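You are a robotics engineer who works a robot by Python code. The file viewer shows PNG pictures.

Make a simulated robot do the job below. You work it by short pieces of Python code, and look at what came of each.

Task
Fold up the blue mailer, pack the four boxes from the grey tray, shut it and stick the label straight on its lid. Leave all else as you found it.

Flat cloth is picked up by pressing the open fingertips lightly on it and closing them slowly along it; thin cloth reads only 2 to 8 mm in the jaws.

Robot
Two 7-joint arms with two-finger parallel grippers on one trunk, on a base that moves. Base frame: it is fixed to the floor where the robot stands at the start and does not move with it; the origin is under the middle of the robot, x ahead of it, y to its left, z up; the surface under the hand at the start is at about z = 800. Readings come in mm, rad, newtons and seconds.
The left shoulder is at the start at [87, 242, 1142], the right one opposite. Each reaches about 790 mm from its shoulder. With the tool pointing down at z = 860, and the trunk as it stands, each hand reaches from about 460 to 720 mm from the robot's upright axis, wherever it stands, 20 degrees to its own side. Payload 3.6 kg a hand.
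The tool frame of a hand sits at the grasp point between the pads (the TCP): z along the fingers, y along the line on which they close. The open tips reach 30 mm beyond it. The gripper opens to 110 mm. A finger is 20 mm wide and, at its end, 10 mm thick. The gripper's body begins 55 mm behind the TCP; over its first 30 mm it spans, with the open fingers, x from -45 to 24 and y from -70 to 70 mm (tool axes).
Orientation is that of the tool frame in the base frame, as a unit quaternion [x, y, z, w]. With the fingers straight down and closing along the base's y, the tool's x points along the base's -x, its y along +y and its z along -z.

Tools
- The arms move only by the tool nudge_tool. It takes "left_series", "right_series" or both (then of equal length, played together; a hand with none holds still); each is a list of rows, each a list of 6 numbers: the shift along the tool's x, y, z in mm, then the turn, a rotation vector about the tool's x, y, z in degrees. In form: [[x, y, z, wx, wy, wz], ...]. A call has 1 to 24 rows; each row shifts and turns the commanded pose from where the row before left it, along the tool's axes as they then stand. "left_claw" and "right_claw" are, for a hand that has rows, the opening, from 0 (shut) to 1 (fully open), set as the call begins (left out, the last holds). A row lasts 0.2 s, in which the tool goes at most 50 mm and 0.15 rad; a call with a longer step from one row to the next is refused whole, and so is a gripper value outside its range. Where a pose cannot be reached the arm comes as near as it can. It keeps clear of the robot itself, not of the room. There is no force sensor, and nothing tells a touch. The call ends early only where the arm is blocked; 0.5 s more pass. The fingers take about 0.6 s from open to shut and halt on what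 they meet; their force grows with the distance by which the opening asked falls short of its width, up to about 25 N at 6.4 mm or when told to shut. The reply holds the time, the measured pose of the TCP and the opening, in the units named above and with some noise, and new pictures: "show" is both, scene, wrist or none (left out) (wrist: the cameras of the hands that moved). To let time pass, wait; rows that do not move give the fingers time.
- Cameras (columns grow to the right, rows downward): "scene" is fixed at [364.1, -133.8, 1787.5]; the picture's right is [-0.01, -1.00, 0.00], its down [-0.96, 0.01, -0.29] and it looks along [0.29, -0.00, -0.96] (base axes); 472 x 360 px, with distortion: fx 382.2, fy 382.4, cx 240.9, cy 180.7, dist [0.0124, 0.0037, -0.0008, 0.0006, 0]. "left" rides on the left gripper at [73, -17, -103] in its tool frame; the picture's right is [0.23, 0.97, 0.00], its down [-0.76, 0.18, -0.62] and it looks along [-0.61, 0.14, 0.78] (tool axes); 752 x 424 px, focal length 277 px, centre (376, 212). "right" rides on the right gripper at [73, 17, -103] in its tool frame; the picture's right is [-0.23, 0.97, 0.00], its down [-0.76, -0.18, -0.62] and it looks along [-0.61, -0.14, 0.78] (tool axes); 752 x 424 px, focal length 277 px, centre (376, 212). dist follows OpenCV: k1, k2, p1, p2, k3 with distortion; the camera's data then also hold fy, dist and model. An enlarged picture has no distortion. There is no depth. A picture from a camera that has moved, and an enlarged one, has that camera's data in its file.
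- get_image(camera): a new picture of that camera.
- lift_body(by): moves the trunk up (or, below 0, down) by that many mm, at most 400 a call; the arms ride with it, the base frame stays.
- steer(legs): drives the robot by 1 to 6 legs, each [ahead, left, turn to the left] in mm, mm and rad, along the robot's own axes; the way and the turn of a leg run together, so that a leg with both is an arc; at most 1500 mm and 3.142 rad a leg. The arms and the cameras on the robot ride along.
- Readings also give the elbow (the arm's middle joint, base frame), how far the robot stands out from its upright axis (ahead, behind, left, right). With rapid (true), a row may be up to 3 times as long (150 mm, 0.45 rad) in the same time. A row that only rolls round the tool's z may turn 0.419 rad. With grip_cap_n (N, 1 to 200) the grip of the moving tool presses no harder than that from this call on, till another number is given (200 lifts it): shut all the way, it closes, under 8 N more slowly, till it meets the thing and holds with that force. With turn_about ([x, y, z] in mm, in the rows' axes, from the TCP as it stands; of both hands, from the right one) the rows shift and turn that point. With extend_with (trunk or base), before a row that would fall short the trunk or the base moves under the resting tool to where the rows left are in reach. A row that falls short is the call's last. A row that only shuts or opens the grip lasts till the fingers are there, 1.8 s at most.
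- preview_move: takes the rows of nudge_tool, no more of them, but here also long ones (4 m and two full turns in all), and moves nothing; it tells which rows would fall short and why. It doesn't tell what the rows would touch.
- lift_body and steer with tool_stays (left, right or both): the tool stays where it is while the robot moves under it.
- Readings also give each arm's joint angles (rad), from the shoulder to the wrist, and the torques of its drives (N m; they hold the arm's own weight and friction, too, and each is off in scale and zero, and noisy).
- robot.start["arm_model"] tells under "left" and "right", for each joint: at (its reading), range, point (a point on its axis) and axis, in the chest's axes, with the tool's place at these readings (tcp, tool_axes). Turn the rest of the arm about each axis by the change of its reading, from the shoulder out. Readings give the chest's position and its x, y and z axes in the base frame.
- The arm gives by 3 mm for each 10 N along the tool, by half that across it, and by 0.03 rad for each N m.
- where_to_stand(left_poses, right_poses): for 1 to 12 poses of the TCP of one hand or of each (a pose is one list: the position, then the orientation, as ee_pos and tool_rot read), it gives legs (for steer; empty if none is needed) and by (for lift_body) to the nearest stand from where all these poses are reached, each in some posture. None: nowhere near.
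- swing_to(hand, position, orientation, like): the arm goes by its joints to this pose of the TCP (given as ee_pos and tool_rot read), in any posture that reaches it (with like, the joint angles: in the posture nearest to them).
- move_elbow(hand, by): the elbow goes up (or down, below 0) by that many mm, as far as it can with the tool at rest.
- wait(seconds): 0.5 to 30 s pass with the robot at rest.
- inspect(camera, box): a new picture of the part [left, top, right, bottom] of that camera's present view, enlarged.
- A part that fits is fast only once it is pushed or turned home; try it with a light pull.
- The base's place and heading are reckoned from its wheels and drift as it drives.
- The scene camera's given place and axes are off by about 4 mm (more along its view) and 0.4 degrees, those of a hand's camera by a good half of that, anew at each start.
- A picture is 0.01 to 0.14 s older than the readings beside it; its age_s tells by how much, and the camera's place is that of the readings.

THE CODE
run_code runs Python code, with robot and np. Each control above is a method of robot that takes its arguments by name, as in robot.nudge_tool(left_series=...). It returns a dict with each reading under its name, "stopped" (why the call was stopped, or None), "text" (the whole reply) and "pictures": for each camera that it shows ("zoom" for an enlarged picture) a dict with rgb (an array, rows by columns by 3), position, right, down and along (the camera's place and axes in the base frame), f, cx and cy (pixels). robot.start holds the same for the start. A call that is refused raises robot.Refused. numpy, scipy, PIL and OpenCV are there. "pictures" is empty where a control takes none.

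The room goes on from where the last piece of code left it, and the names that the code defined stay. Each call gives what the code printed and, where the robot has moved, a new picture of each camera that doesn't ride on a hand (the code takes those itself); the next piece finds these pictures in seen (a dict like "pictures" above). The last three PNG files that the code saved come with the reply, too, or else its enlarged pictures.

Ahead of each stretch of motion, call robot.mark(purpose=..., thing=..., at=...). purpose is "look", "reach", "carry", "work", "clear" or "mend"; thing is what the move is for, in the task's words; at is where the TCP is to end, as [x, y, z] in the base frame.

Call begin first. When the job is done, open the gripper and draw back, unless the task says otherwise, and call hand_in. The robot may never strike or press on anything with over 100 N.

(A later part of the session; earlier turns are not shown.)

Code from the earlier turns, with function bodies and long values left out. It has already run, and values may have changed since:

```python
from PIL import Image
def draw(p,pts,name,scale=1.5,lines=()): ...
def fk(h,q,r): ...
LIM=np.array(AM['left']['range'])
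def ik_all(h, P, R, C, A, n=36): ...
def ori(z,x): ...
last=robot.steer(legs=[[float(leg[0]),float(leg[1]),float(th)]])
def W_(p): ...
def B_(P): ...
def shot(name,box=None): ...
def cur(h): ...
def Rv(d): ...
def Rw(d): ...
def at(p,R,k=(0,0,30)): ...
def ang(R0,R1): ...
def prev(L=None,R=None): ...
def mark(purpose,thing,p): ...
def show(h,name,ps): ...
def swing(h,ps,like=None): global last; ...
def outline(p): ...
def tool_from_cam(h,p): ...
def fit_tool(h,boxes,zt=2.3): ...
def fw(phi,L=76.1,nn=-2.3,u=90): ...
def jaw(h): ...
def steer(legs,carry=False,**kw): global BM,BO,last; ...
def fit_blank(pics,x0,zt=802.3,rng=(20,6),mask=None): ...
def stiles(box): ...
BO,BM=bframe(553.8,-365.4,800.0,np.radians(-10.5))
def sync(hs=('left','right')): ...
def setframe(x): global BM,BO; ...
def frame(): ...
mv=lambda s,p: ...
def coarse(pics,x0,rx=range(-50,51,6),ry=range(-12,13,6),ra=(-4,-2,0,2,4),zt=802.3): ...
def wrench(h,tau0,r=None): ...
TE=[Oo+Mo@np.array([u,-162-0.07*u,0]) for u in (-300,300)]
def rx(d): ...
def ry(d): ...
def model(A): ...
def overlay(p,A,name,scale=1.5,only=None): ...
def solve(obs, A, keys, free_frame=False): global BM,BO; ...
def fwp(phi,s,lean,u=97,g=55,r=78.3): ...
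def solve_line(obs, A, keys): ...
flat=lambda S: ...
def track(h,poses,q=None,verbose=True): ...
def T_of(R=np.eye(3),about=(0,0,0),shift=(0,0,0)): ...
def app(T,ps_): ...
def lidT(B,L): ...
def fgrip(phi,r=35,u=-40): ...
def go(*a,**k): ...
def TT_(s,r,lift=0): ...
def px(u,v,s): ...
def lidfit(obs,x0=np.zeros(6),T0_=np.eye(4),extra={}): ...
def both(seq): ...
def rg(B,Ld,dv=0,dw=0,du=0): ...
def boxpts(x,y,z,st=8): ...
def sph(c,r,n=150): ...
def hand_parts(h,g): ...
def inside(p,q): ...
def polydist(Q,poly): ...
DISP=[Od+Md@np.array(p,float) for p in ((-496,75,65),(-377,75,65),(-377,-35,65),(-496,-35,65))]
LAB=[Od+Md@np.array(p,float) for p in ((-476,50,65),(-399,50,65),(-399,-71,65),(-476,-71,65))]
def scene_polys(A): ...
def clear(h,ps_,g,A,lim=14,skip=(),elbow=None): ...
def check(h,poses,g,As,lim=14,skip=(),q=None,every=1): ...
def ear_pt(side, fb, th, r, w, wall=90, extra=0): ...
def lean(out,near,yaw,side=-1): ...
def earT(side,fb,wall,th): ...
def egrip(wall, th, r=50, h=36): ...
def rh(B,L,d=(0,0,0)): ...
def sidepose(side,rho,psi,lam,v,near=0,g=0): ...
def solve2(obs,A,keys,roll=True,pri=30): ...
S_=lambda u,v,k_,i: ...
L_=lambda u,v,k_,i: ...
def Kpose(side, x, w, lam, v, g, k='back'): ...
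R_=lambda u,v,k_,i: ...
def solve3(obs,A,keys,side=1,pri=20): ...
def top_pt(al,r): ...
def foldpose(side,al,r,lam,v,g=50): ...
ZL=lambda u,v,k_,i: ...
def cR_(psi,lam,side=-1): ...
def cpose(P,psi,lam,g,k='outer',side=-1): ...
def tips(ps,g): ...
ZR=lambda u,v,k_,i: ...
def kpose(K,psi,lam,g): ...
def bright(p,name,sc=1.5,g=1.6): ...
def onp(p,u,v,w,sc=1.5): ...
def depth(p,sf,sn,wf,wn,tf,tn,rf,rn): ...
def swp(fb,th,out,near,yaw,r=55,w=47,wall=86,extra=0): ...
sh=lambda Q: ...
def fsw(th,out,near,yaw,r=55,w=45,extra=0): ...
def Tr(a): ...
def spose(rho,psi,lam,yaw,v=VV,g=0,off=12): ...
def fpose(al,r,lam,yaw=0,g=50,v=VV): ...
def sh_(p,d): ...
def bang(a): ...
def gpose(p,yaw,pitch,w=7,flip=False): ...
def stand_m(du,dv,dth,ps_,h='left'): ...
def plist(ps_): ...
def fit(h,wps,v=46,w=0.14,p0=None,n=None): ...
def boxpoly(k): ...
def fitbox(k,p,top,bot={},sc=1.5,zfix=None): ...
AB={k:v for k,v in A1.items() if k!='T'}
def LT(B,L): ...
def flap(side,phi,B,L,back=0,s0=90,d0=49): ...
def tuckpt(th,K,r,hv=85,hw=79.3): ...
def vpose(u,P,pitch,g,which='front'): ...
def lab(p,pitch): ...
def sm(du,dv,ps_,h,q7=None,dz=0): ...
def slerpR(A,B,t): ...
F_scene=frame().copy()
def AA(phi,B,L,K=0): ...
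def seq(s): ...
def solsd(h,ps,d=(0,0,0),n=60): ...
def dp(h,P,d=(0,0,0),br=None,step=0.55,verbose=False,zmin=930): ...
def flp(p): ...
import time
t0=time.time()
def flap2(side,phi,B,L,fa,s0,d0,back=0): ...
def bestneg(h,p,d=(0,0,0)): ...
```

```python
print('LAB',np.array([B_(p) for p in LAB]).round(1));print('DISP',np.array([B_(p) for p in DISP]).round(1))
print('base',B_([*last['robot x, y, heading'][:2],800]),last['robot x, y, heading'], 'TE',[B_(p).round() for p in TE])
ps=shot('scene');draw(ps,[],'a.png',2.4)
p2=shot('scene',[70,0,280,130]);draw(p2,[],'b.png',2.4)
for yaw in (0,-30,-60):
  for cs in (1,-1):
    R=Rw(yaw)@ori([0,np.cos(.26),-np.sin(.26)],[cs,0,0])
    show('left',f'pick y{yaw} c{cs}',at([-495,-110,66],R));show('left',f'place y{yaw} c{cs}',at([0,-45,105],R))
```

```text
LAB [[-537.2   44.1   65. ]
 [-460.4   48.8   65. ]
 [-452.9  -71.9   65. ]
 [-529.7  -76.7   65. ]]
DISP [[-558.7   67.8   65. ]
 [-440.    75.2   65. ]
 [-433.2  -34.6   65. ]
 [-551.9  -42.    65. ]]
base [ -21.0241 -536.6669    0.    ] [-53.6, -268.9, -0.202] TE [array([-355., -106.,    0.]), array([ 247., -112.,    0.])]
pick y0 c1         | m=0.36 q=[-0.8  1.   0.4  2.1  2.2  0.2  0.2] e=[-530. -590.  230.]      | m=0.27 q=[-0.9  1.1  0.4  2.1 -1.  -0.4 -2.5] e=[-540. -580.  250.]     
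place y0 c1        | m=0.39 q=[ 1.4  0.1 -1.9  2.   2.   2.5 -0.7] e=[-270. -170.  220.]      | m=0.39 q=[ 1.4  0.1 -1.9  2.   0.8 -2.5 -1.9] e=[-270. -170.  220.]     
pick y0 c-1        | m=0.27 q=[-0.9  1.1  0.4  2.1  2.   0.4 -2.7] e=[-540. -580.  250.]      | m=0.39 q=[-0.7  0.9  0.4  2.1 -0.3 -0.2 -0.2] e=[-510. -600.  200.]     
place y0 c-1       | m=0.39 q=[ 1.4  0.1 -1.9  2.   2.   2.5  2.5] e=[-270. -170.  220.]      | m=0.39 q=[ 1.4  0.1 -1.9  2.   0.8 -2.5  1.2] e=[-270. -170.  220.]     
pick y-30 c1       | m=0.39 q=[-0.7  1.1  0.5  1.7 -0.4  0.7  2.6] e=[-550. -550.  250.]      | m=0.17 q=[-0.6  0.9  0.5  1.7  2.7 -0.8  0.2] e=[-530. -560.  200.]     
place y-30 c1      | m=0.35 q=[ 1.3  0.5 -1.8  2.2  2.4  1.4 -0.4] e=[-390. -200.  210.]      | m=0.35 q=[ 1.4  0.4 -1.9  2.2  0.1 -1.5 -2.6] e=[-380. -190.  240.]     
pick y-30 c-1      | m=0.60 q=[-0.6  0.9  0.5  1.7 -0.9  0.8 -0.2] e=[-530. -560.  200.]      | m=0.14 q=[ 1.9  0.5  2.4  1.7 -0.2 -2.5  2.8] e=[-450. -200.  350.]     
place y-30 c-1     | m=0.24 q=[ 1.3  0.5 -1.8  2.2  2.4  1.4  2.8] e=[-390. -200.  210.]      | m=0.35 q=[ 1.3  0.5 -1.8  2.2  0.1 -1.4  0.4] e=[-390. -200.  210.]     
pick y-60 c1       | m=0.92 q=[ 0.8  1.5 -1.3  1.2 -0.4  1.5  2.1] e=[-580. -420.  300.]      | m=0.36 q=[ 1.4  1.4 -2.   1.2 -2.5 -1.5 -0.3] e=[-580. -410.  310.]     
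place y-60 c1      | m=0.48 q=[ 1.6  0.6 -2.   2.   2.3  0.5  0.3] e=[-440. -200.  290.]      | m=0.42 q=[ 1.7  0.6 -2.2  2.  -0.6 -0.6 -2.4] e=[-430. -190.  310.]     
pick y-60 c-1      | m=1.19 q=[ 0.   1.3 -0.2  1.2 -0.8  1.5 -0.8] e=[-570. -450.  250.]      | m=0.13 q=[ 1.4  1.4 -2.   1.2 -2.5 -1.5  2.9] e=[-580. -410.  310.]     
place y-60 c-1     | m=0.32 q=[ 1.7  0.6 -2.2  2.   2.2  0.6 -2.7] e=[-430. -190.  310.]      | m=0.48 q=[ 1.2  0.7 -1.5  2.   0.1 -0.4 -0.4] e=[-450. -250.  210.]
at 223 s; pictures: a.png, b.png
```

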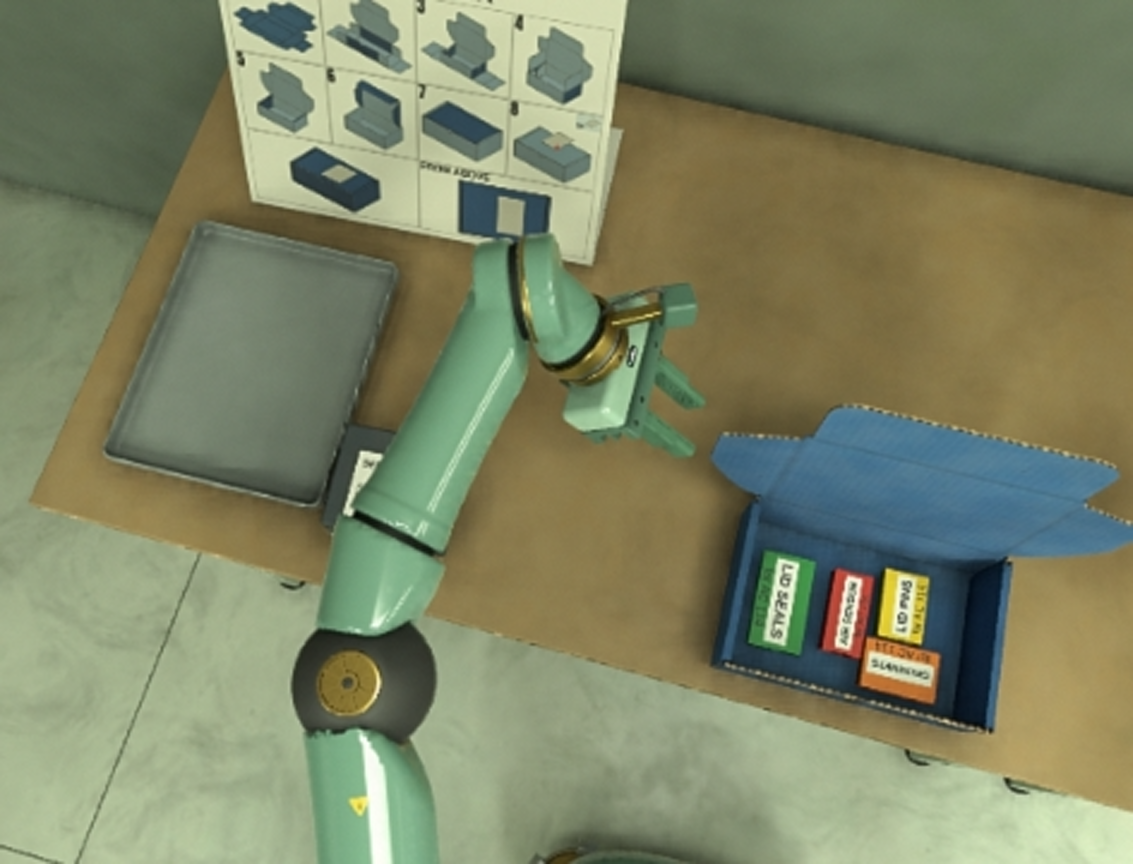

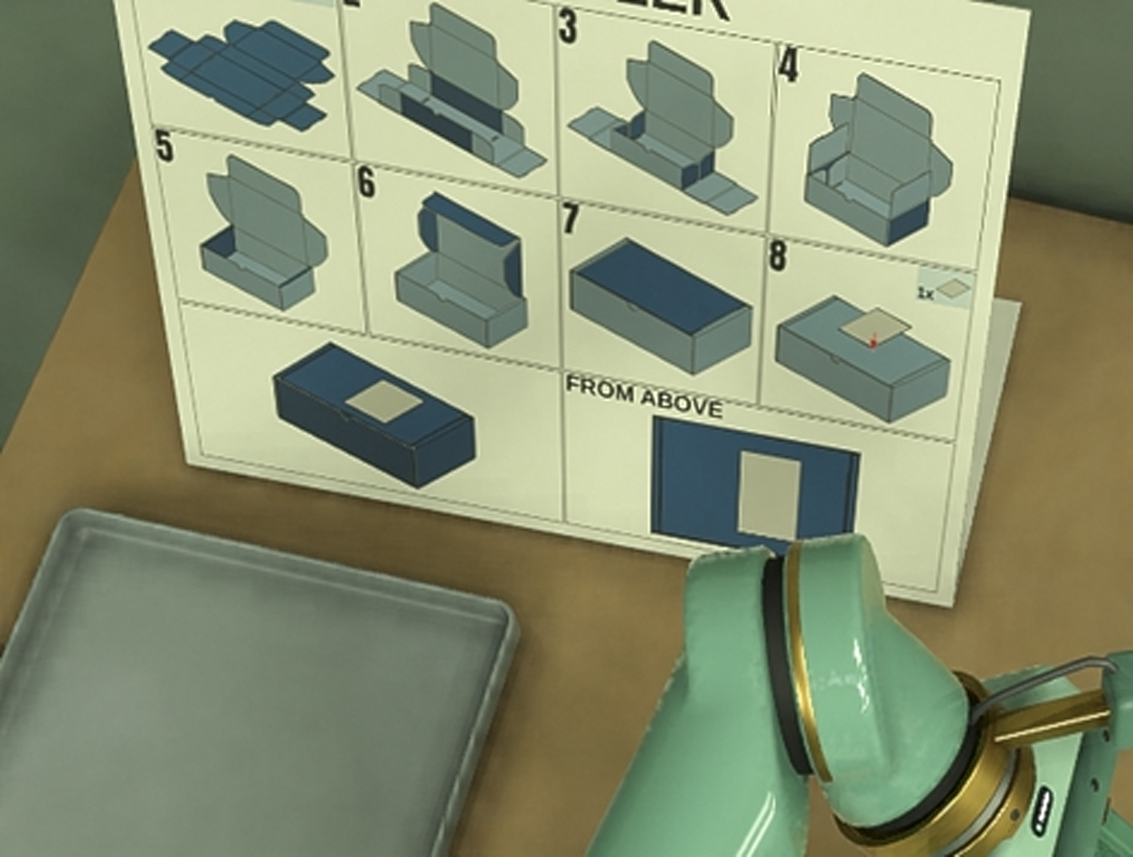

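```python
FL=dict(fa=47,s0=90,d0=51);FR=dict(fa=15,s0=108,d0=44)
def lf(phi,B,L,back=0): return flp(flap2(-1,phi,B,L,back=back,**FL))
def rf(phi,B,L,back=0): return flap2(1,phi,B,L,back=back,**FR)
def fkb(h,q):
    P,R,pts,_=fk(h,np.array(q),last);return (B_(P),BM.T@R),np.array([B_(p) for p in pts])
def simswing(h,q0,q1,A,g=36,n=15,verbose=True):
    p0=fkb(h,q0)[0][0];p1=fkb(h,q1)[0][0];dev=0;low=1e9;m=scene_polys(A);dm=1e9;vmax=-1e9
    for t in np.linspace(0,1,n):
        ps_,pts=fkb(h,q0+(q1-q0)*t);e=p1-p0;k=np.clip((ps_[0]-p0)@e/(e@e+1e-9),0,1)
        dev=max(dev,np.linalg.norm(ps_[0]-p0-k*e));low=min(low,ps_[0][2]-min(p0[2],p1[2]))
        Q=np.vstack([ps_[0]+v@ps_[1].T for v in hand_parts(h,g).values()]);d={k_:polydist(Q,poly).min() for k_,poly in m.items() if k_ in('dl','K','L','Sl','table','disp')}
        kk=min(d,key=d.get);dm=min(dm,d[kk]);vmax=max(vmax,Q[:,1].max())
        if verbose: print(round(t,2),ps_[0].round(),'z',ps_[1][:,2].round(2),kk,round(d[kk]),'vmax',round(Q[:,1].max()))
    return round(dev),round(low),round(dm),round(vmax)
q0=np.array(last['left_joint angles'])
for back in (66,130,200):
    p=lf(0,86,-2,back)
    S=[t for t in solsd('left',p,n=36) if t[0][5]<0 and t[1]>0.3 and t[2][2]>980 and t[0][1]<1.57 and B_(t[2])[0]<-200]
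    for t in S: print(back,t[0].round(2),round(t[1],2),simswing('left',q0,t[0],AB,verbose=False))
```

```text
66 [ 1.47  0.25 -0.25  0.68  2.22 -2.52 -0.26] 0.34 (295, -2, 28, 340)
66 [ 1.49  0.3  -0.42  0.68  2.3  -2.4  -0.34] 0.46 (287, -7, 28, 340)
66 [ 1.52  0.35 -0.6   0.68  2.39 -2.29 -0.4 ] 0.47 (281, -11, 28, 340)
66 [ 1.55  0.39 -0.78  0.68  2.49 -2.2  -0.47] 0.37 (277, -15, 28, 340)
at 223 s; pictures: none, as the robot has not moved
```

```python
pp=lf(0,86,-2,55);qT=np.array([1.49,0.33,-0.55,0.75,2.3,-2.27,-0.38])
def quick(q0,q1,n=11):
    P=np.array([fkb('left',q0+(q1-q0)*t)[0][0] for t in np.linspace(0,1,n)]);e=P[-1]-P[0]
    k=np.clip((P-P[0])@e/(e@e+1e-9),0,1);return np.linalg.norm(P-P[0]-k[:,None]*e,axis=1).max(),P[:,2].min()-min(P[0,2],P[-1,2]),P
from scipy.optimize import minimize
def cost(q1):
    dev,low,P=quick(q0,q1);ps_=fkb('left',q1)[0]
    c=np.linalg.norm(ps_[0]-pp[0])/46+ang(ps_[1],pp[1])/0.14
    c+=max(0,dev-170)*.5+max(0,-low-20)*.5+max(0,P[:,1].max()-250)*.3+max(0,P[:,0].max()+228)*.5+max(0,220-P[:,2].min())*.3
    m=np.minimum(q1-LIM[:,0],LIM[:,1]-q1).min();c+=max(0,0.45-m)*50+max(0,q1[5]+0.7)*50+max(0,1.2-q1[4])*50
    return c
res=[]
rng=np.random.default_rng(0)
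for k in range(5):
    r_=minimize(cost,qT+np.array([0,0,0,.6,-.4,.6,0])+rng.normal(0,.25,7),method='Powell',options=dict(maxfev=1500,xtol=1e-2,ftol=1e-3))
    ps_=fkb('left',r_.x)[0];res.append(r_)
    print(round(r_.fun,1),r_.x.round(2),ps_[0].round(),ps_[1][:,2].round(2),round(np.degrees(ang(ps_[1],pp[1]))),simswing('left',q0,r_.x,AB,verbose=False))
```

```text
13.9 [ 0.63  1.7  -0.55  2.06  1.46 -0.7  -0.34] [-476.  -37.  220.] [ 0.11  0.76 -0.64] 63 (126, 0, 26, 173)
19.5 [ 1.78  1.15 -1.03  1.4   2.32 -1.26 -0.56] [-424.   67.  433.] [ 0.56  0.72 -0.41] 50 (170, 0, 28, 246)
16.8 [ 1.21  1.45 -0.6   1.39  2.3  -1.07 -0.95] [-589.   17.  377.] [ 0.31  0.88 -0.36] 66 (172, 0, 28, 229)
13.9 [ 0.91  1.68 -0.54  1.84  2.13 -0.94 -0.75] [-503.  -32.  310.] [ 0.28  0.76 -0.59] 57 (172, 0, 28, 193)
12.3 [ 1.69  1.58 -1.53  2.06  1.63 -0.77 -0.45] [-431.  -31.  220.] [ 0.27  0.73 -0.62] 55 (168, 0, 28, 174)
at 223 s; pictures: none, as the robot has not moved
```

```python
q1=np.array([1.45,1.45,-1.25,2.0,1.6,-0.85,-0.42])
print(simswing('left',q0,q1,AB,verbose=True,n=9));stage=fkb('left',q1)[0];print(stage,fkb('left',q1)[1].round())
APL=fit('left',[lf(0,86,-2,60),lf(0,86,-2,0)],p0=stage)
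def seq2(f,ph,t1=1): return [f(p_,86,-2) for p_ in np.linspace(12,ph,8)]+[f(ph,86+2*t,-2+46*t) for t in np.linspace(1/8,t1,8)]
print(len(APL),dp('left',[stage]+APL+seq2(lf,95),br=-1,verbose=True))
print(dp('right',[cur('right'),rf(0,86,-2,40),rf(0,86,-2)]+seq2(rf,95,0.72),br=1,verbose=True))
for h,f in (('left',lf),('right',rf)):
    for p_,A_ in [(f(0,86,-2,45),AA(0,86,-2))]+[(f(x,86,-2),AA(x,86,-2)) for x in (0,30,60,95)]+[(f(95,87,20),AA(95,87,20)),(f(95,88,44),AA(95,88,44))]:
        print(h,p_[0].round(),clear(h,p_,3,A_,20,('d'+h[0],)))
for K in (30,50,70,90,106): print(K,clear('left',lf(95,88,44),3,AA(95,88,44,K),20,('dl',)))
```

```text
0.0 [-231.  100.  241.] z [ 0.67 -0.08 -0.74] dl 28 vmax 173
0.12 [-219.  113.  267.] z [ 0.86  0.08 -0.51] dl 38 vmax 174
0.25 [-226.  127.  308.] z [ 0.94  0.27 -0.22] K 78 vmax 176
0.38 [-256.  139.  347.] z [0.87 0.49 0.03] K 119 vmax 180
0.5 [-305.  147.  367.] z [0.7  0.69 0.17] dl 174 vmax 188
0.62 [-357.  144.  358.] z [0.5  0.86 0.13] dl 196 vmax 181
0.75 [-395.  121.  322.] z [ 0.33  0.94 -0.06] disp 197 vmax 155
0.88 [-412.   74.  272.] z [ 0.26  0.9  -0.35] disp 163 vmax 114
1.0 [-407.   -1.  222.] z [ 0.28  0.72 -0.63] disp 123 vmax 41
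(160, 0, 28, 188)
(array([-407.1787,   -0.7978,  222.0743]), array([[-0.856 , -0.4348,  0.2793],
       [-0.1123,  0.6839,  0.7208],
       [-0.5045,  0.5858, -0.6343]])) [[-200. -456.  345.]
 [-268. -458.  345.]
 [-361. -450.  342.]
 [-576. -403.  334.]
 [-556. -308.  337.]
 [-460. -138.  343.]
 [-445.  -98.  308.]]
   [ 0.59  0.7   0.18  2.01  1.6  -1.86 -0.39] 0.51 [-480. -340.  140.]
   [ 0.69  0.61  0.17  1.93  1.65 -2.01 -0.36] 0.58 [-460. -320.  140.]
   [ 0.86  0.44  0.2   1.77  1.74 -2.31 -0.29] 0.55 [-410. -270.  140.]
   [ 0.96  0.49  0.05  1.61  1.83 -2.26 -0.28] 0.6 [-420. -250.  170.]
   [ 1.07  0.45 -0.02  1.45  1.91 -2.32 -0.26] 0.54 [-410. -230.  190.]
   [ 1.18  0.46 -0.17  1.28  2.   -2.28 -0.28] 0.58 [-410. -210.  220.]
   [ 1.27  0.4  -0.22  1.11  2.08 -2.35 -0.27] 0.51 [-390. -190.  240.]
   [ 1.37  0.38 -0.35  0.92  2.2  -2.33 -0.31] 0.53 [-380. -180.  260.]
   [ 1.48  0.32 -0.48  0.71  2.32 -2.34 -0.36] 0.52 [-360. -170.  290.]
   [ 1.4   0.28 -0.44  0.77  2.23 -2.29 -0.36] 0.57 [-350. -170.  270.]
   [ 1.34  0.21 -0.32  0.82  2.12 -2.32 -0.34] 0.54 [-330. -170.  250.]
   [ 1.18  0.31 -0.36  1.19  2.04 -2.12 -0.13] 0.72 [-360. -190.  210.]
   [ 1.09  0.39 -0.41  1.46  1.9  -1.94  0.07] 0.8 [-380. -220.  190.]
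   [ 1.08  0.52 -0.56  1.67  1.75 -1.72  0.3 ] 0.85 [-420. -230.  190.]
   [ 1.2   0.67 -0.85  1.82  1.59 -1.48  0.61] 0.69 [-450. -230.  230.]
   [ 1.45  0.74 -1.21  1.93  1.42 -1.36  1.02] 0.58 [-460. -220.  280.]
   [ 1.33  0.6  -1.07  1.98  1.33 -1.71  1.37] 0.53 [-430. -210.  250.]
   [ 1.32  0.48 -1.07  1.97  1.31 -2.    1.7 ] 0.54 [-400. -190.  240.]
   [ 1.31  0.33 -1.08  1.9   1.35 -2.3   2.03] 0.56 [-350. -180.  230.]
   [ 1.17  0.31 -1.01  2.    1.16 -2.34  1.99] 0.51 [-350. -200.  190.]
   [ 1.01  0.28 -0.96  2.08  0.9  -2.3   1.88] 0.43 [-340. -220.  150.]
   [ 1.    0.34 -1.07  2.14  0.74 -2.21  1.92] 0.38 [-360. -230.  150.]
   [ 1.    0.39 -1.19  2.17  0.57 -2.14  1.98] 0.34 [-370. -240.  150.]
   [ 1.    0.43 -1.31  2.18  0.4  -2.08  2.05] 0.34 [-380. -240.  150.]
   [ 0.92  0.44 -1.34  2.16  0.15 -1.98  2.03] 0.35 [-380. -260.  130.]
   [ 0.93  0.46 -1.46  2.12 -0.01 -1.97  2.14] 0.4 [-390. -260.  130.]
   [ 0.96  0.46 -1.58  2.05 -0.13 -1.98  2.27] 0.46 [-390. -260.  140.]
10 0.34
   [ 1.79  0.68 -1.48  0.82 -1.52  1.94 -1.93] 0.79 [ 380. -180.  360.]
   [ 1.98  0.43 -1.74  0.8  -1.76  2.02 -1.82] 0.76 [ 310. -150.  410.]
   [ 1.91  0.46 -1.72  0.89 -1.75  1.91 -1.71] 0.84 [ 320. -150.  390.]
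   [ 1.93  0.54 -1.72  1.07 -1.73  1.81 -1.37] 0.84 [ 340. -160.  390.]
   [ 1.94  0.6  -1.72  1.21 -1.76  1.74 -1.05] 0.85 [ 360. -170.  390.]
   [ 1.95  0.63 -1.7   1.33 -1.81  1.7  -0.74] 0.87 [ 370. -170.  390.]
   [ 1.94  0.64 -1.68  1.42 -1.88  1.7  -0.46] 0.89 [ 370. -180.  390.]
   [ 2.02  0.63 -1.78  1.48 -1.85  1.63 -0.16] 0.79 [ 370. -180.  410.]
   [ 2.    0.61 -1.74  1.51 -1.94  1.68  0.09] 0.83 [ 360. -170.  410.]
   [ 1.98  0.57 -1.7   1.52 -2.04  1.76  0.31] 0.82 [ 350. -170.  400.]
   [ 2.03  0.51 -1.78  1.5  -2.01  1.75  0.55] 0.79 [ 330. -160.  420.]
   [ 2.04  0.57 -1.79  1.67 -2.09  1.67  0.71] 0.77 [ 350. -170.  420.]
   [ 2.04  0.61 -1.8   1.78 -2.16  1.63  0.82] 0.7 [ 360. -180.  420.]
   [ 2.13  0.62 -1.92  1.89 -2.16  1.5   0.98] 0.63 [ 360. -180.  440.]
   [ 2.13  0.64 -1.93  1.98 -2.27  1.49  1.08] 0.53 [ 370. -190.  430.]
   [ 2.21  0.62 -2.06  2.07 -2.32  1.39  1.25] 0.45 [ 370. -190.  450.]
   [ 2.28  0.59 -2.18  2.14 -2.4   1.32  1.43] 0.37 [ 360. -190.  470.]
   [ 2.25  0.59 -2.18  2.21 -2.56  1.38  1.52] 0.3 [ 360. -190.  460.]
   [ 2.37  0.48 -2.37  2.27 -2.65  1.28  1.79] 0.19 [ 330. -190.  490.]
0.19
left [-224.  102.  219.] []
left [-191.   99.  189.] []
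left [-181.   62.  193.] []
left [-154.   36.  196.] []
left [-112.   26.  197.] []
left [-112.  -16.  164.] []
left [-112.  -43.  113.] ['body/F:17', 'body/fel:20', 'body/Sl:18']
right [181. 106. 259.] []
right [170. 101. 215.] ['cam/K:19']
right [163.  76. 218.] []
right [144.  57. 220.] []
right [113.  50. 221.] []
right [113.  -4. 195.] []
right [113. -46. 147.] []
30 ['body/F:17', 'body/fel:20', 'body/Sl:18']
50 ['body/F:17', 'body/fel:20', 'body/Sl:18']
70 ['body/F:17', 'body/K:15', 'body/fel:20', 'body/Sl:18']
90 ['body/F:17', 'body/K:20', 'body/fel:20', 'body/Sl:18']
106 ['f-/K:15', 'body/F:17', 'body/fel:20', 'body/Sl:18']
at 223 s; pictures: none, as the robot has not moved
```

```python
mark('reach','left dust flap of the mailer lid',lf(0,86,-2))
swing('left',stage,like=q1)
print(last['text'][:300])
APL=fit('left',[lf(0,86,-2,45)])
prev(APL+[lf(0,86,-2)]+seq2(lf,95),None)
```

```text
left tcp [-407.4   -0.5  220.5] err [-0.2  0.3 -1.6] rot err [-0.1  0.1 -0.1] w 36.1 q [ 1.44  1.45 -1.24  2.    1.6  -0.85 -0.42] elbow [-576. -402.  339.]
right tcp [232.8  94.9 240.6] err [ 1.  -2.4  1. ] rot err [ 0.2 -0.1 -0.1] w 36.1 q [ 1.93  0.68 -1.84  0.84 -1.2   1.82 -1.95] elbow [ 382. -182.  380.]
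clock 226.6 stopped None
clock: 226.6
left_ee_pos: [556.8, -15.7, 1020.5]
left_tool_rot: [0.604, 0.673, 0.055, 0.423]
left_gripper_width: 36.1
left_joint angles: [1.442, 1.45, -1.241, 2.004, 1.597, -0.853, -0.415]
left_joint torques: [12.11, 3.15, 6.87, -0.23, -0.02, 0.38, -0.29]
left_elbow: [204.6, 240.7, 1138.7]
right_ee_
preview: every row is in reach
at 227 s; pictures: scene
```

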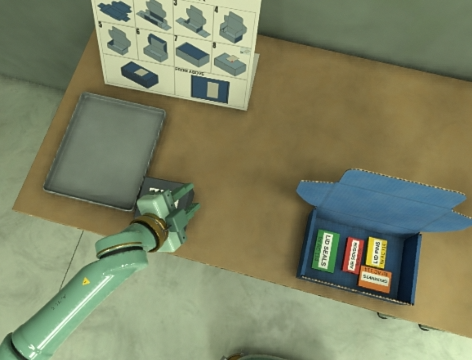

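```python
pLab0=shot('left');draw(pLab0,[],'c.png',1.5,[list(LAB)+[LAB[0]],list(DISP)+[DISP[0]]])
L=fit('left',[lf(0,86,-2,42)]);R=fit('right',[rf(0,86,-2,45)])
n=len(L);R=[cur('right')]*(n-len(R))+R
print(n,[clear('left',p,36,AB,25) for p in L],[clear('right',p,36,AB,15) for p in R])
robot.mark(purpose='reach',thing='dust flaps of the mailer lid',at=[float(x) for x in W_(lf(0,86,-2)[0])])
go(L,R)
pl=shot('left');pr=shot('right')
overlay(pl,AB,'a.png',1.5);overlay(pr,AB,'b.png',1.5)
im=draw(pLab0,[],'c.png',1.5,[list(LAB)+[LAB[0]],list(DISP)+[DISP[0]]])
```

```text
8 [[], [], [], [], [], [], ['f+/dl:24'], ['f+/dl:19', 'f-/dl:19']] [[], [], [], [], [], [], [], []]
left tcp [-221.2  100.7  217. ] err [ 0.4 -1.  -0.5] rot err [-0.1 -0.2 -0.3] w 36.1 q [ 1.62  0.46 -1.18  0.73  2.69 -1.94 -0.64] elbow [-391. -172.  317.]
right tcp [181.7 105.1 260.8] err [ 0.3 -0.9  2.2] rot err [ 0.2  0.1 -0.1] w 36.1 q [ 2.09  0.41 -2.02  0.8  -1.47  1.91 -1.82] elbow [ 304. -159.  431.]
clock 228.6 stopped None
at 229 s; pictures: scene, a.png, b.png, c.png
```

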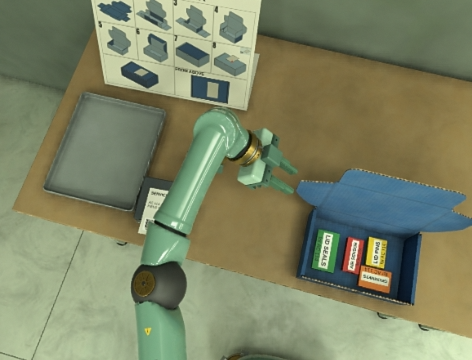

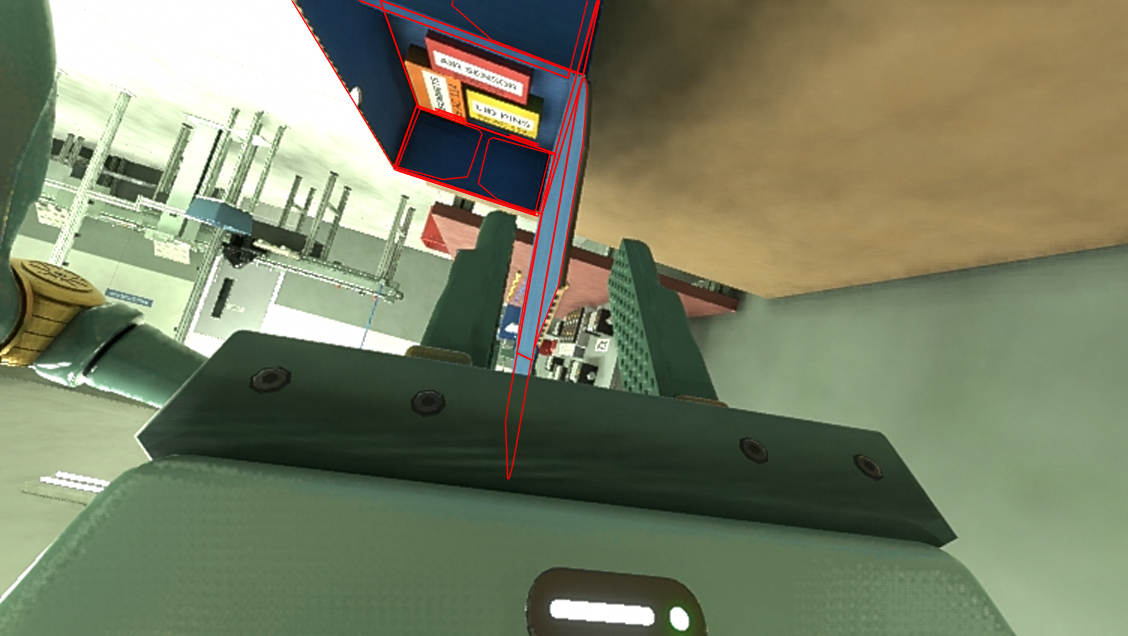

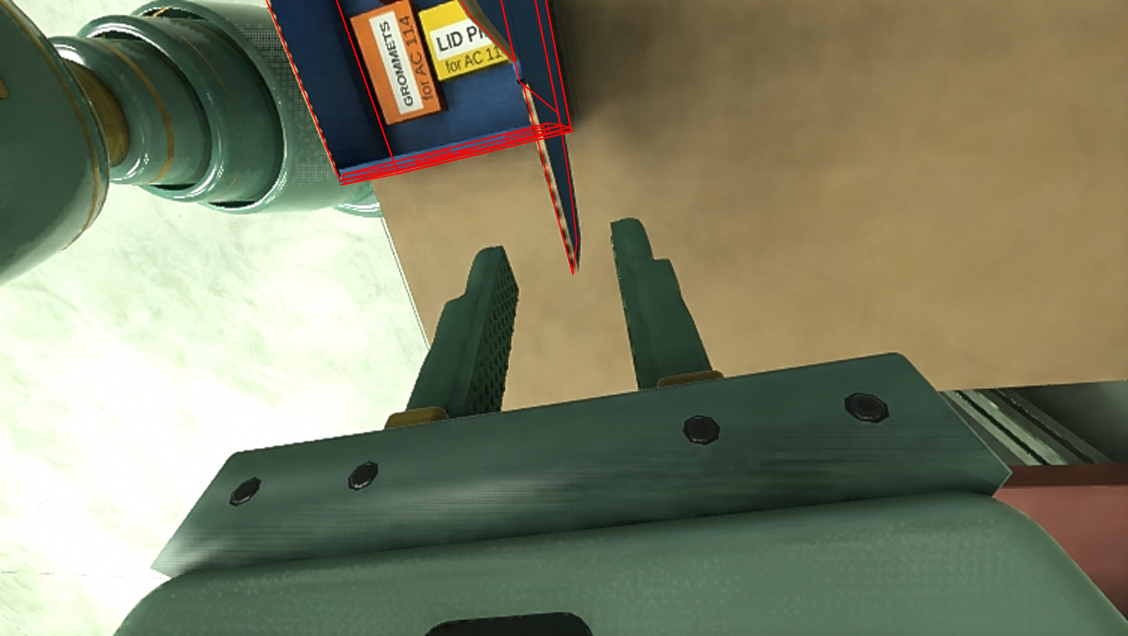

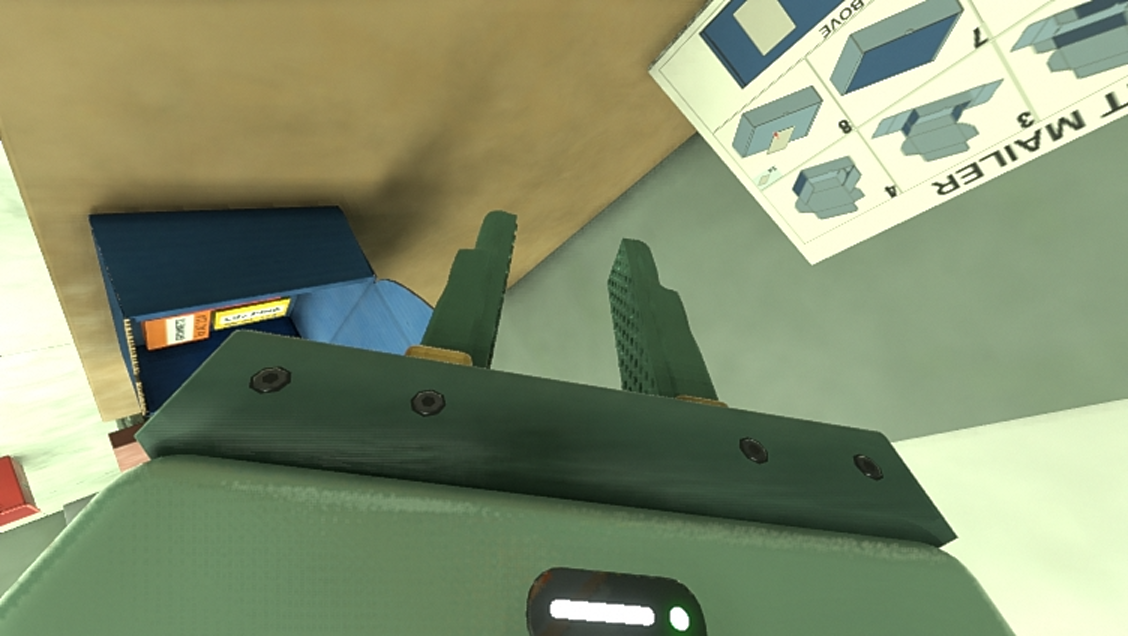

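```python
def rlow(t):
    # right hand while the lid goes down: orientation follows only part of the way
    p=rf(97,86+2*t,-2+46*t);tip=p[0]+p[1][:,2]*30;tt=t if t<.4 else .4+(t-.4)*.45
    R=rf(97,86+2*tt,-2+46*tt)[1];c=tip-p[1][:,2]*14
    return (c-R[:,2]*16,R)
TW=np.array([0.04,.115,.195,.275,.355,.435,.515,.595,.675,.755,.835,.915,.975,1])
Ltw=[lf(95*t,86,-2) for t in TW];Rtw=[rf(97*t,86,-2) for t in TW]
TL=[.08,.24,.4,.56,.72,.88,1]
Llo=[lf(95,86+2*t,-2+46*t) for t in TL];Rlo=[rlow(t) for t in TL]
prev([lf(0,86,-2)]+Ltw+Llo,[rf(0,86,-2)]+Rtw+Rlo)
for t,p in zip(TL,Rlo): print(t,clear('right',p,7,AA(97,86+2*t,-2+46*t),20,('dr',)))
go([lf(0,86,-2,20),lf(0,86,-2)],[rf(0,86,-2,22),rf(0,86,-2)],lc=20/110,rc=20/110,quiet=True)
go([cur('left')],[cur('right')],lc=0,rc=6.5/110)
pl=shot('left');pr=shot('right')
overlay(pl,AB,'a.png',1.5);overlay(pr,AB,'b.png',1.5)
```

```text
preview: every row is in reach
0.08 []
0.24 []
0.4 []
0.56 []
0.72 ['cam/K:20']
0.88 ['body/K:19']
1 ['body/K:15', 'wrist/K:19']
left tcp [-190.3   98.3  188.5] err [ 0.7 -0.3 -0.5] rot err [-0.1 -0.1  0.1] w 2.0 q [ 1.53  0.44 -1.1   0.83  2.56 -1.84 -0.62] elbow [-386. -171.  293.]
right tcp [168.   99.5 216.3] err [-1.7 -2.   1. ] rot err [ 0.2  0.1 -0.1] w 5.8 q [ 2.03  0.44 -1.99  0.91 -1.46  1.78 -1.7 ] elbow [ 317. -153.  413.]
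clock 230.0 stopped None
at 230 s; pictures: scene, a.png, b.png
```

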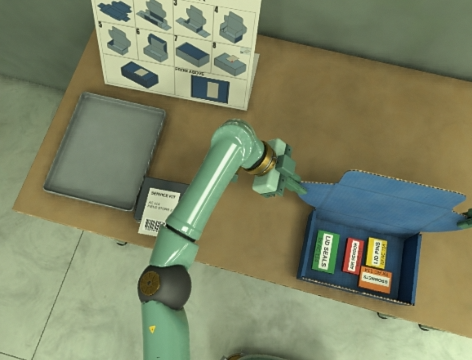

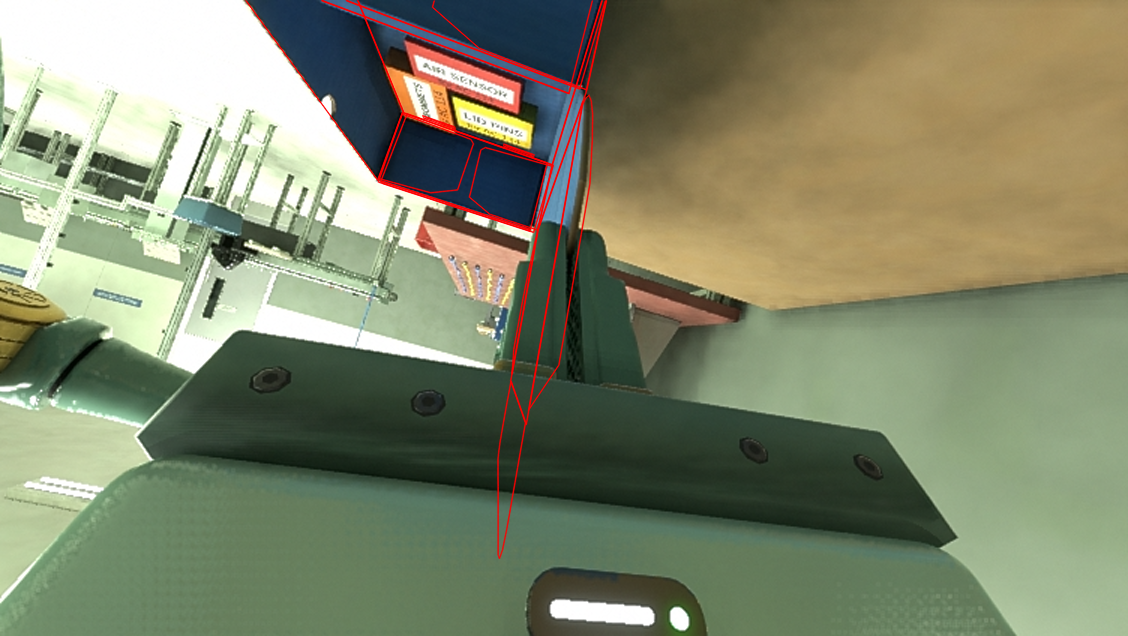

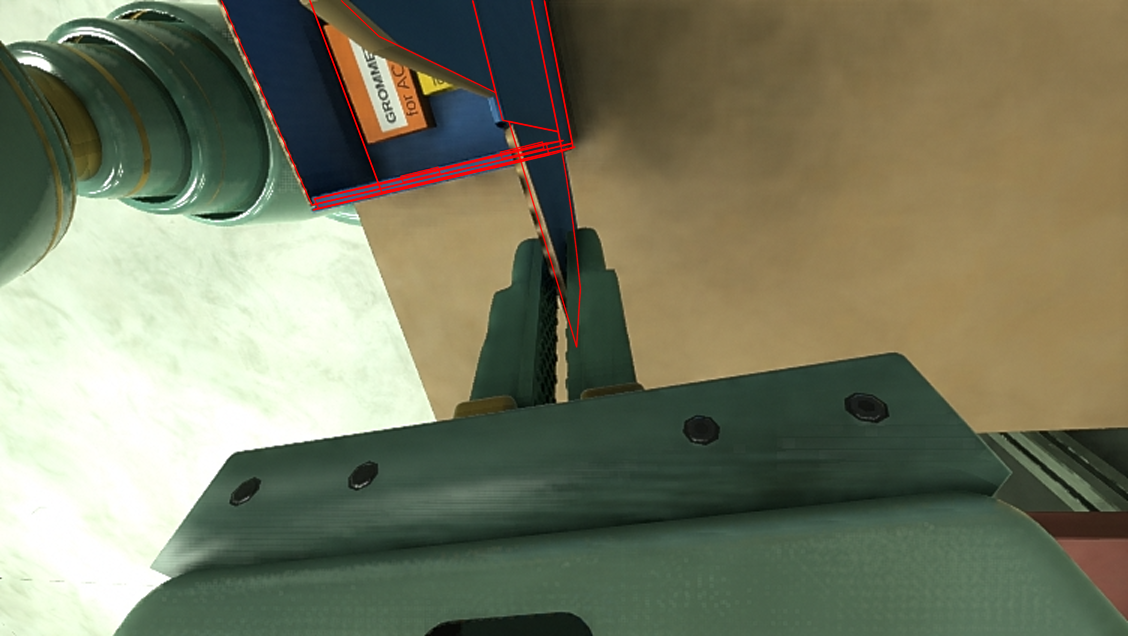

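```python
robot.mark(purpose='work',thing='dust flaps of the mailer lid',at=[float(x) for x in W_(Ltw[-1][0])])
go(Ltw,Rtw)
A1=AA(95,86,-2)
pl=shot('left');pr=shot('right');ps=shot('scene',[270,165,472,320])
overlay(pl,A1,'a.png',1.5,only=['dl','dr','L','K','tl','tr','F']);overlay(pr,A1,'b.png',1.5,only=['dl','dr','L','K','tl','tr','F']);draw(ps,[],'c.png',2.4)
```

```text
left tcp [-113.    27.6  197.1] err [-1.3  1.2  0.5] rot err [0.5 0.1 0.2] w 2.0 q [ 1.69  0.43 -1.52  1.9   1.42 -1.92  2.13] elbow [-379. -168.  329.]
right tcp [112.6  49.4 222.5] err [ 0.9 -1.   1.8] rot err [ 0.2 -0.2  0. ] w 6.2 q [ 2.2   0.44 -2.05  1.49 -1.74  1.53  0.64] elbow [ 317. -172.  461.]
clock 233.1 stopped None
at 233 s; pictures: scene, a.png, b.png, c.png
```

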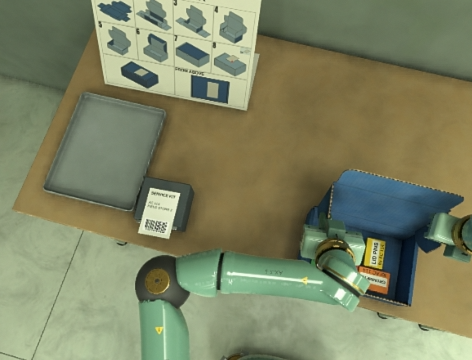

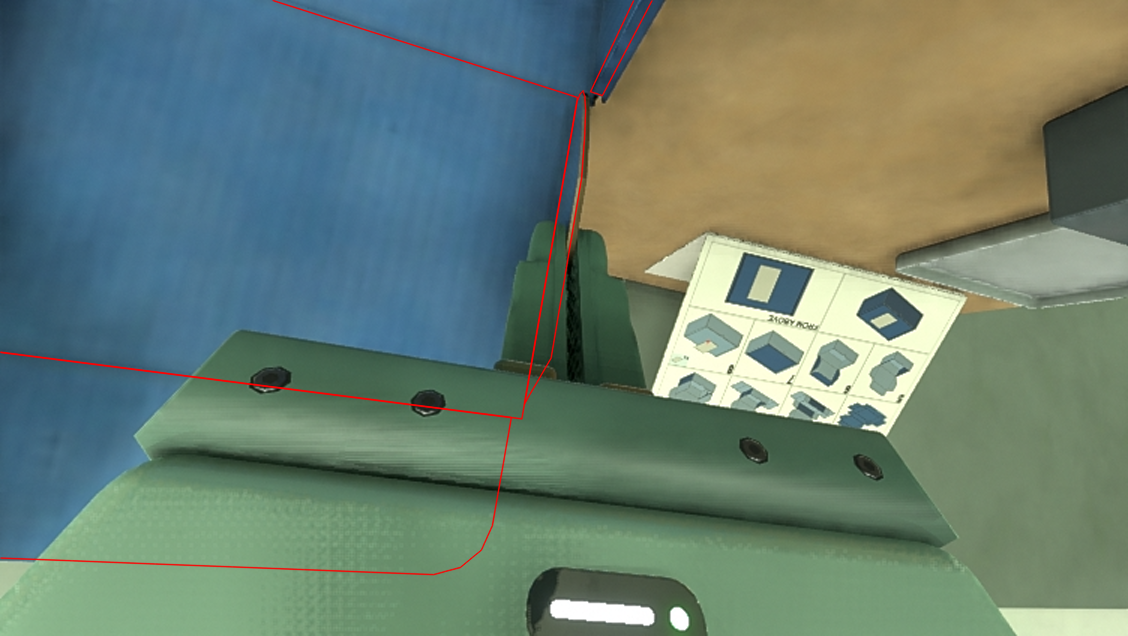

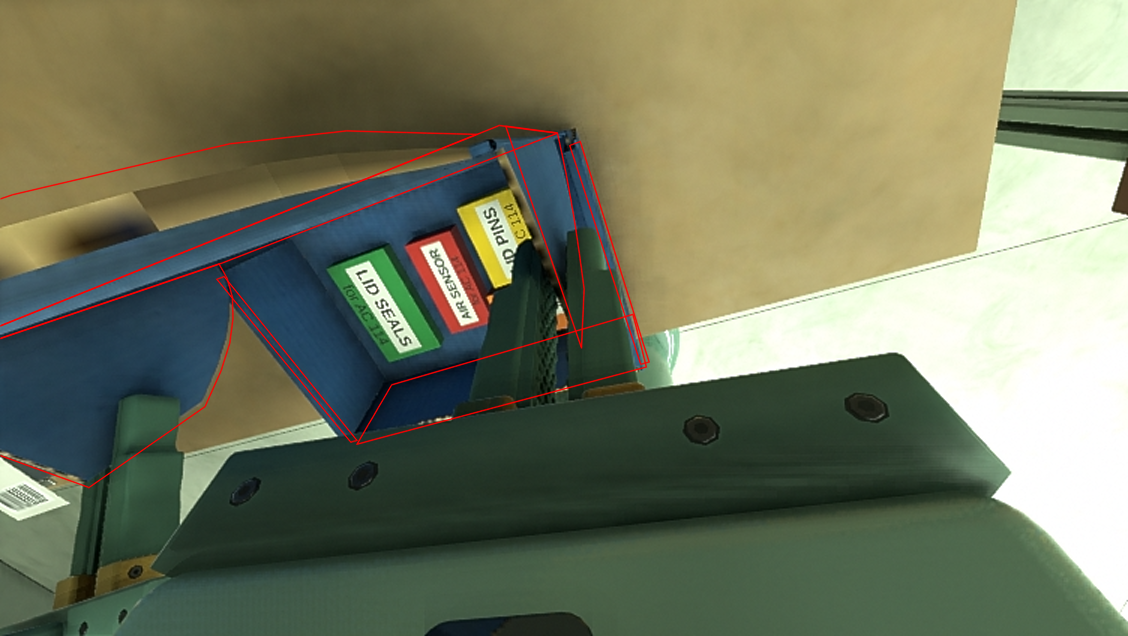

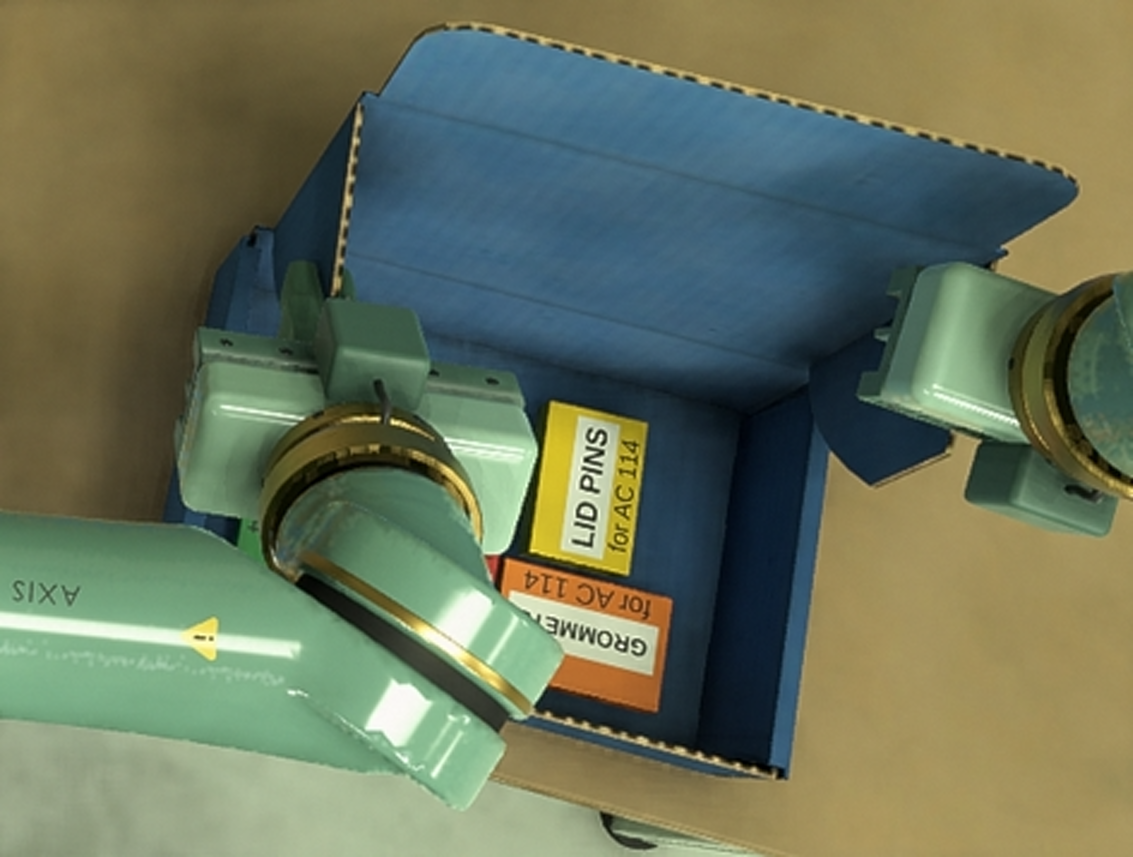

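```python
zl=shot('left',[330,0,490,160]);zr=shot('right',[300,60,460,260])
print(zl['rgb'].shape,zr['rgb'].shape)
def side_by(ims,name):
    H=max(i.shape[0] for i in ims);Image.fromarray(np.hstack([np.pad(i,((0,H-i.shape[0]),(0,6),(0,0))) for i in ims])).save(name)
def gam(p,g=0.6): q=dict(p);q['rgb']=(255*(np.asarray(p['rgb'])/255.)**g).astype(np.uint8);return q
on=['dl','dr','L','tl','tr','Il','Ir']
side_by([draw(gam(zl),[],None,1.0),overlay(gam(zl),A1,None,1.0,on)],'a.png')
side_by([draw(gam(zr),[],None,1.0),overlay(gam(zr),A1,None,1.0,on)],'b.png')
f_=frame();setframe(F_scene);overlay(ps,A1,'c.png',2.4,only=['dl','dr','L','K','tl','tr','F']);setframe(f_)
```

```text
(424, 752, 3) (424, 752, 3)
at 233 s; pictures: a.png, b.png, c.png
```

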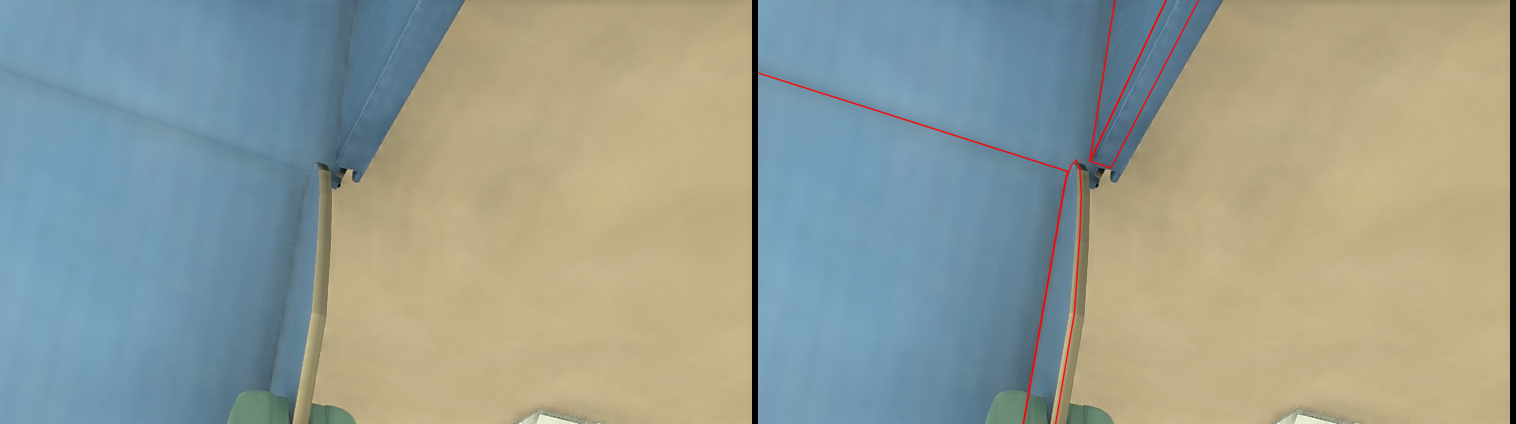

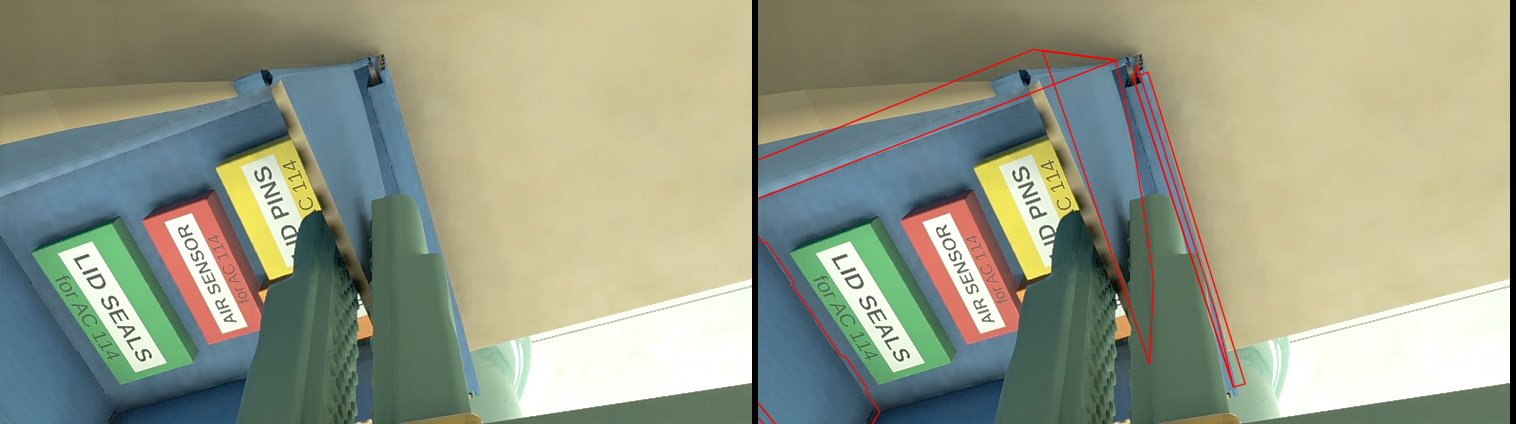

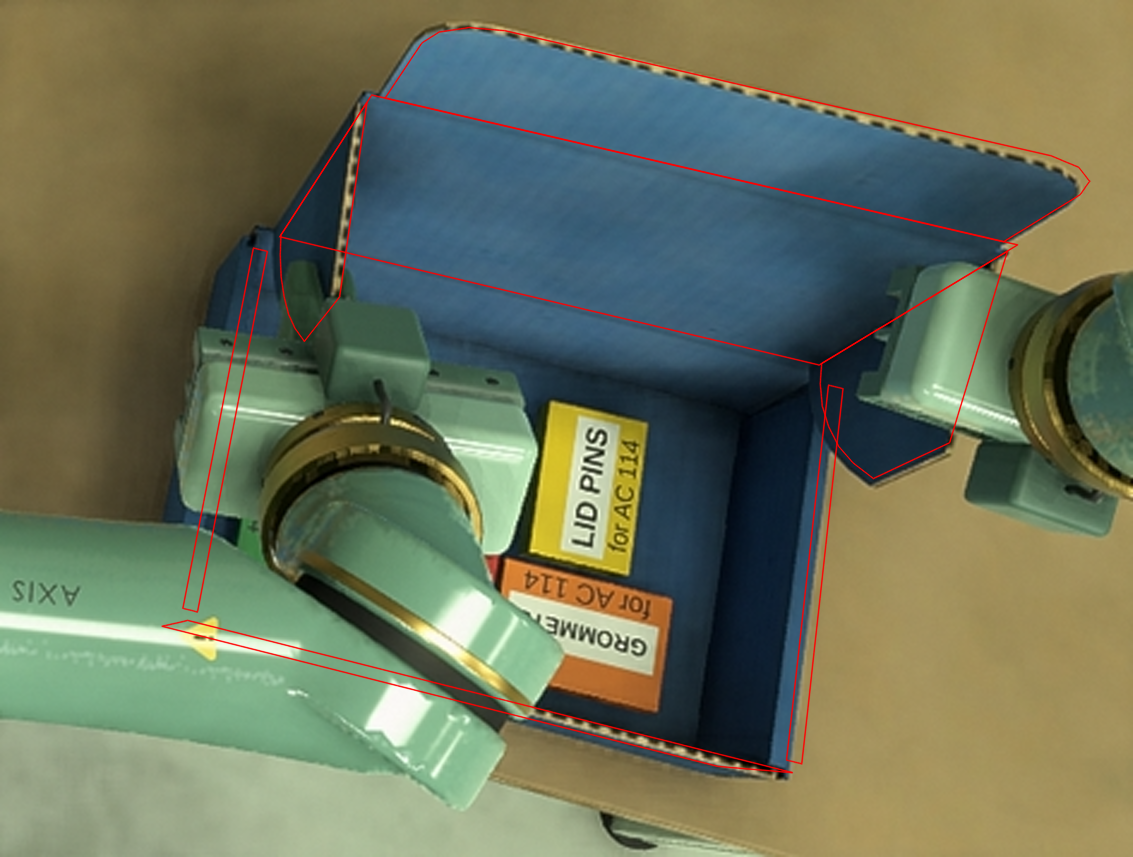

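```python
Rlo2=[sh_(p,np.array([-4.5,-2.5,0])*min(1,(i+1)/1.5)) for i,p in enumerate(Rlo)]
robot.mark(purpose='work',thing='lid of the mailer',at=[float(x) for x in W_(Llo[-1][0])])
go(Llo,Rlo2)
A2=AA(96,88,44)
pl=shot('left');pr=shot('right');ps=shot('scene',[270,165,472,320])
overlay(gam(pl),A2,'a.png',1.5,only=['dl','dr','L','K','tl','tr','F']);overlay(gam(pr),A2,'b.png',1.5,only=['dl','dr','L','K','tl','tr','F']);draw(ps,[],'c.png',2.4)
```

```text
left tcp [-112.3  -43.   113.6] err [-0.6  0.5  0.9] rot err [ 0.3 -0.4 -0.3] w 2.0 q [ 1.26  0.42 -1.9   2.05  0.22 -2.27  2.68] elbow [-379. -206.  199.]
right tcp [107.5 -45.7 151.5] err [ 0.3 -0.6  1.5] rot err [0.2 0.  0.1] w 6.2 q [ 2.23  0.52 -2.28  2.3  -2.73  1.44  1.75] elbow [ 341. -181.  455.]
clock 235.0 stopped None
at 235 s; pictures: scene, a.png, b.png, c.png
```

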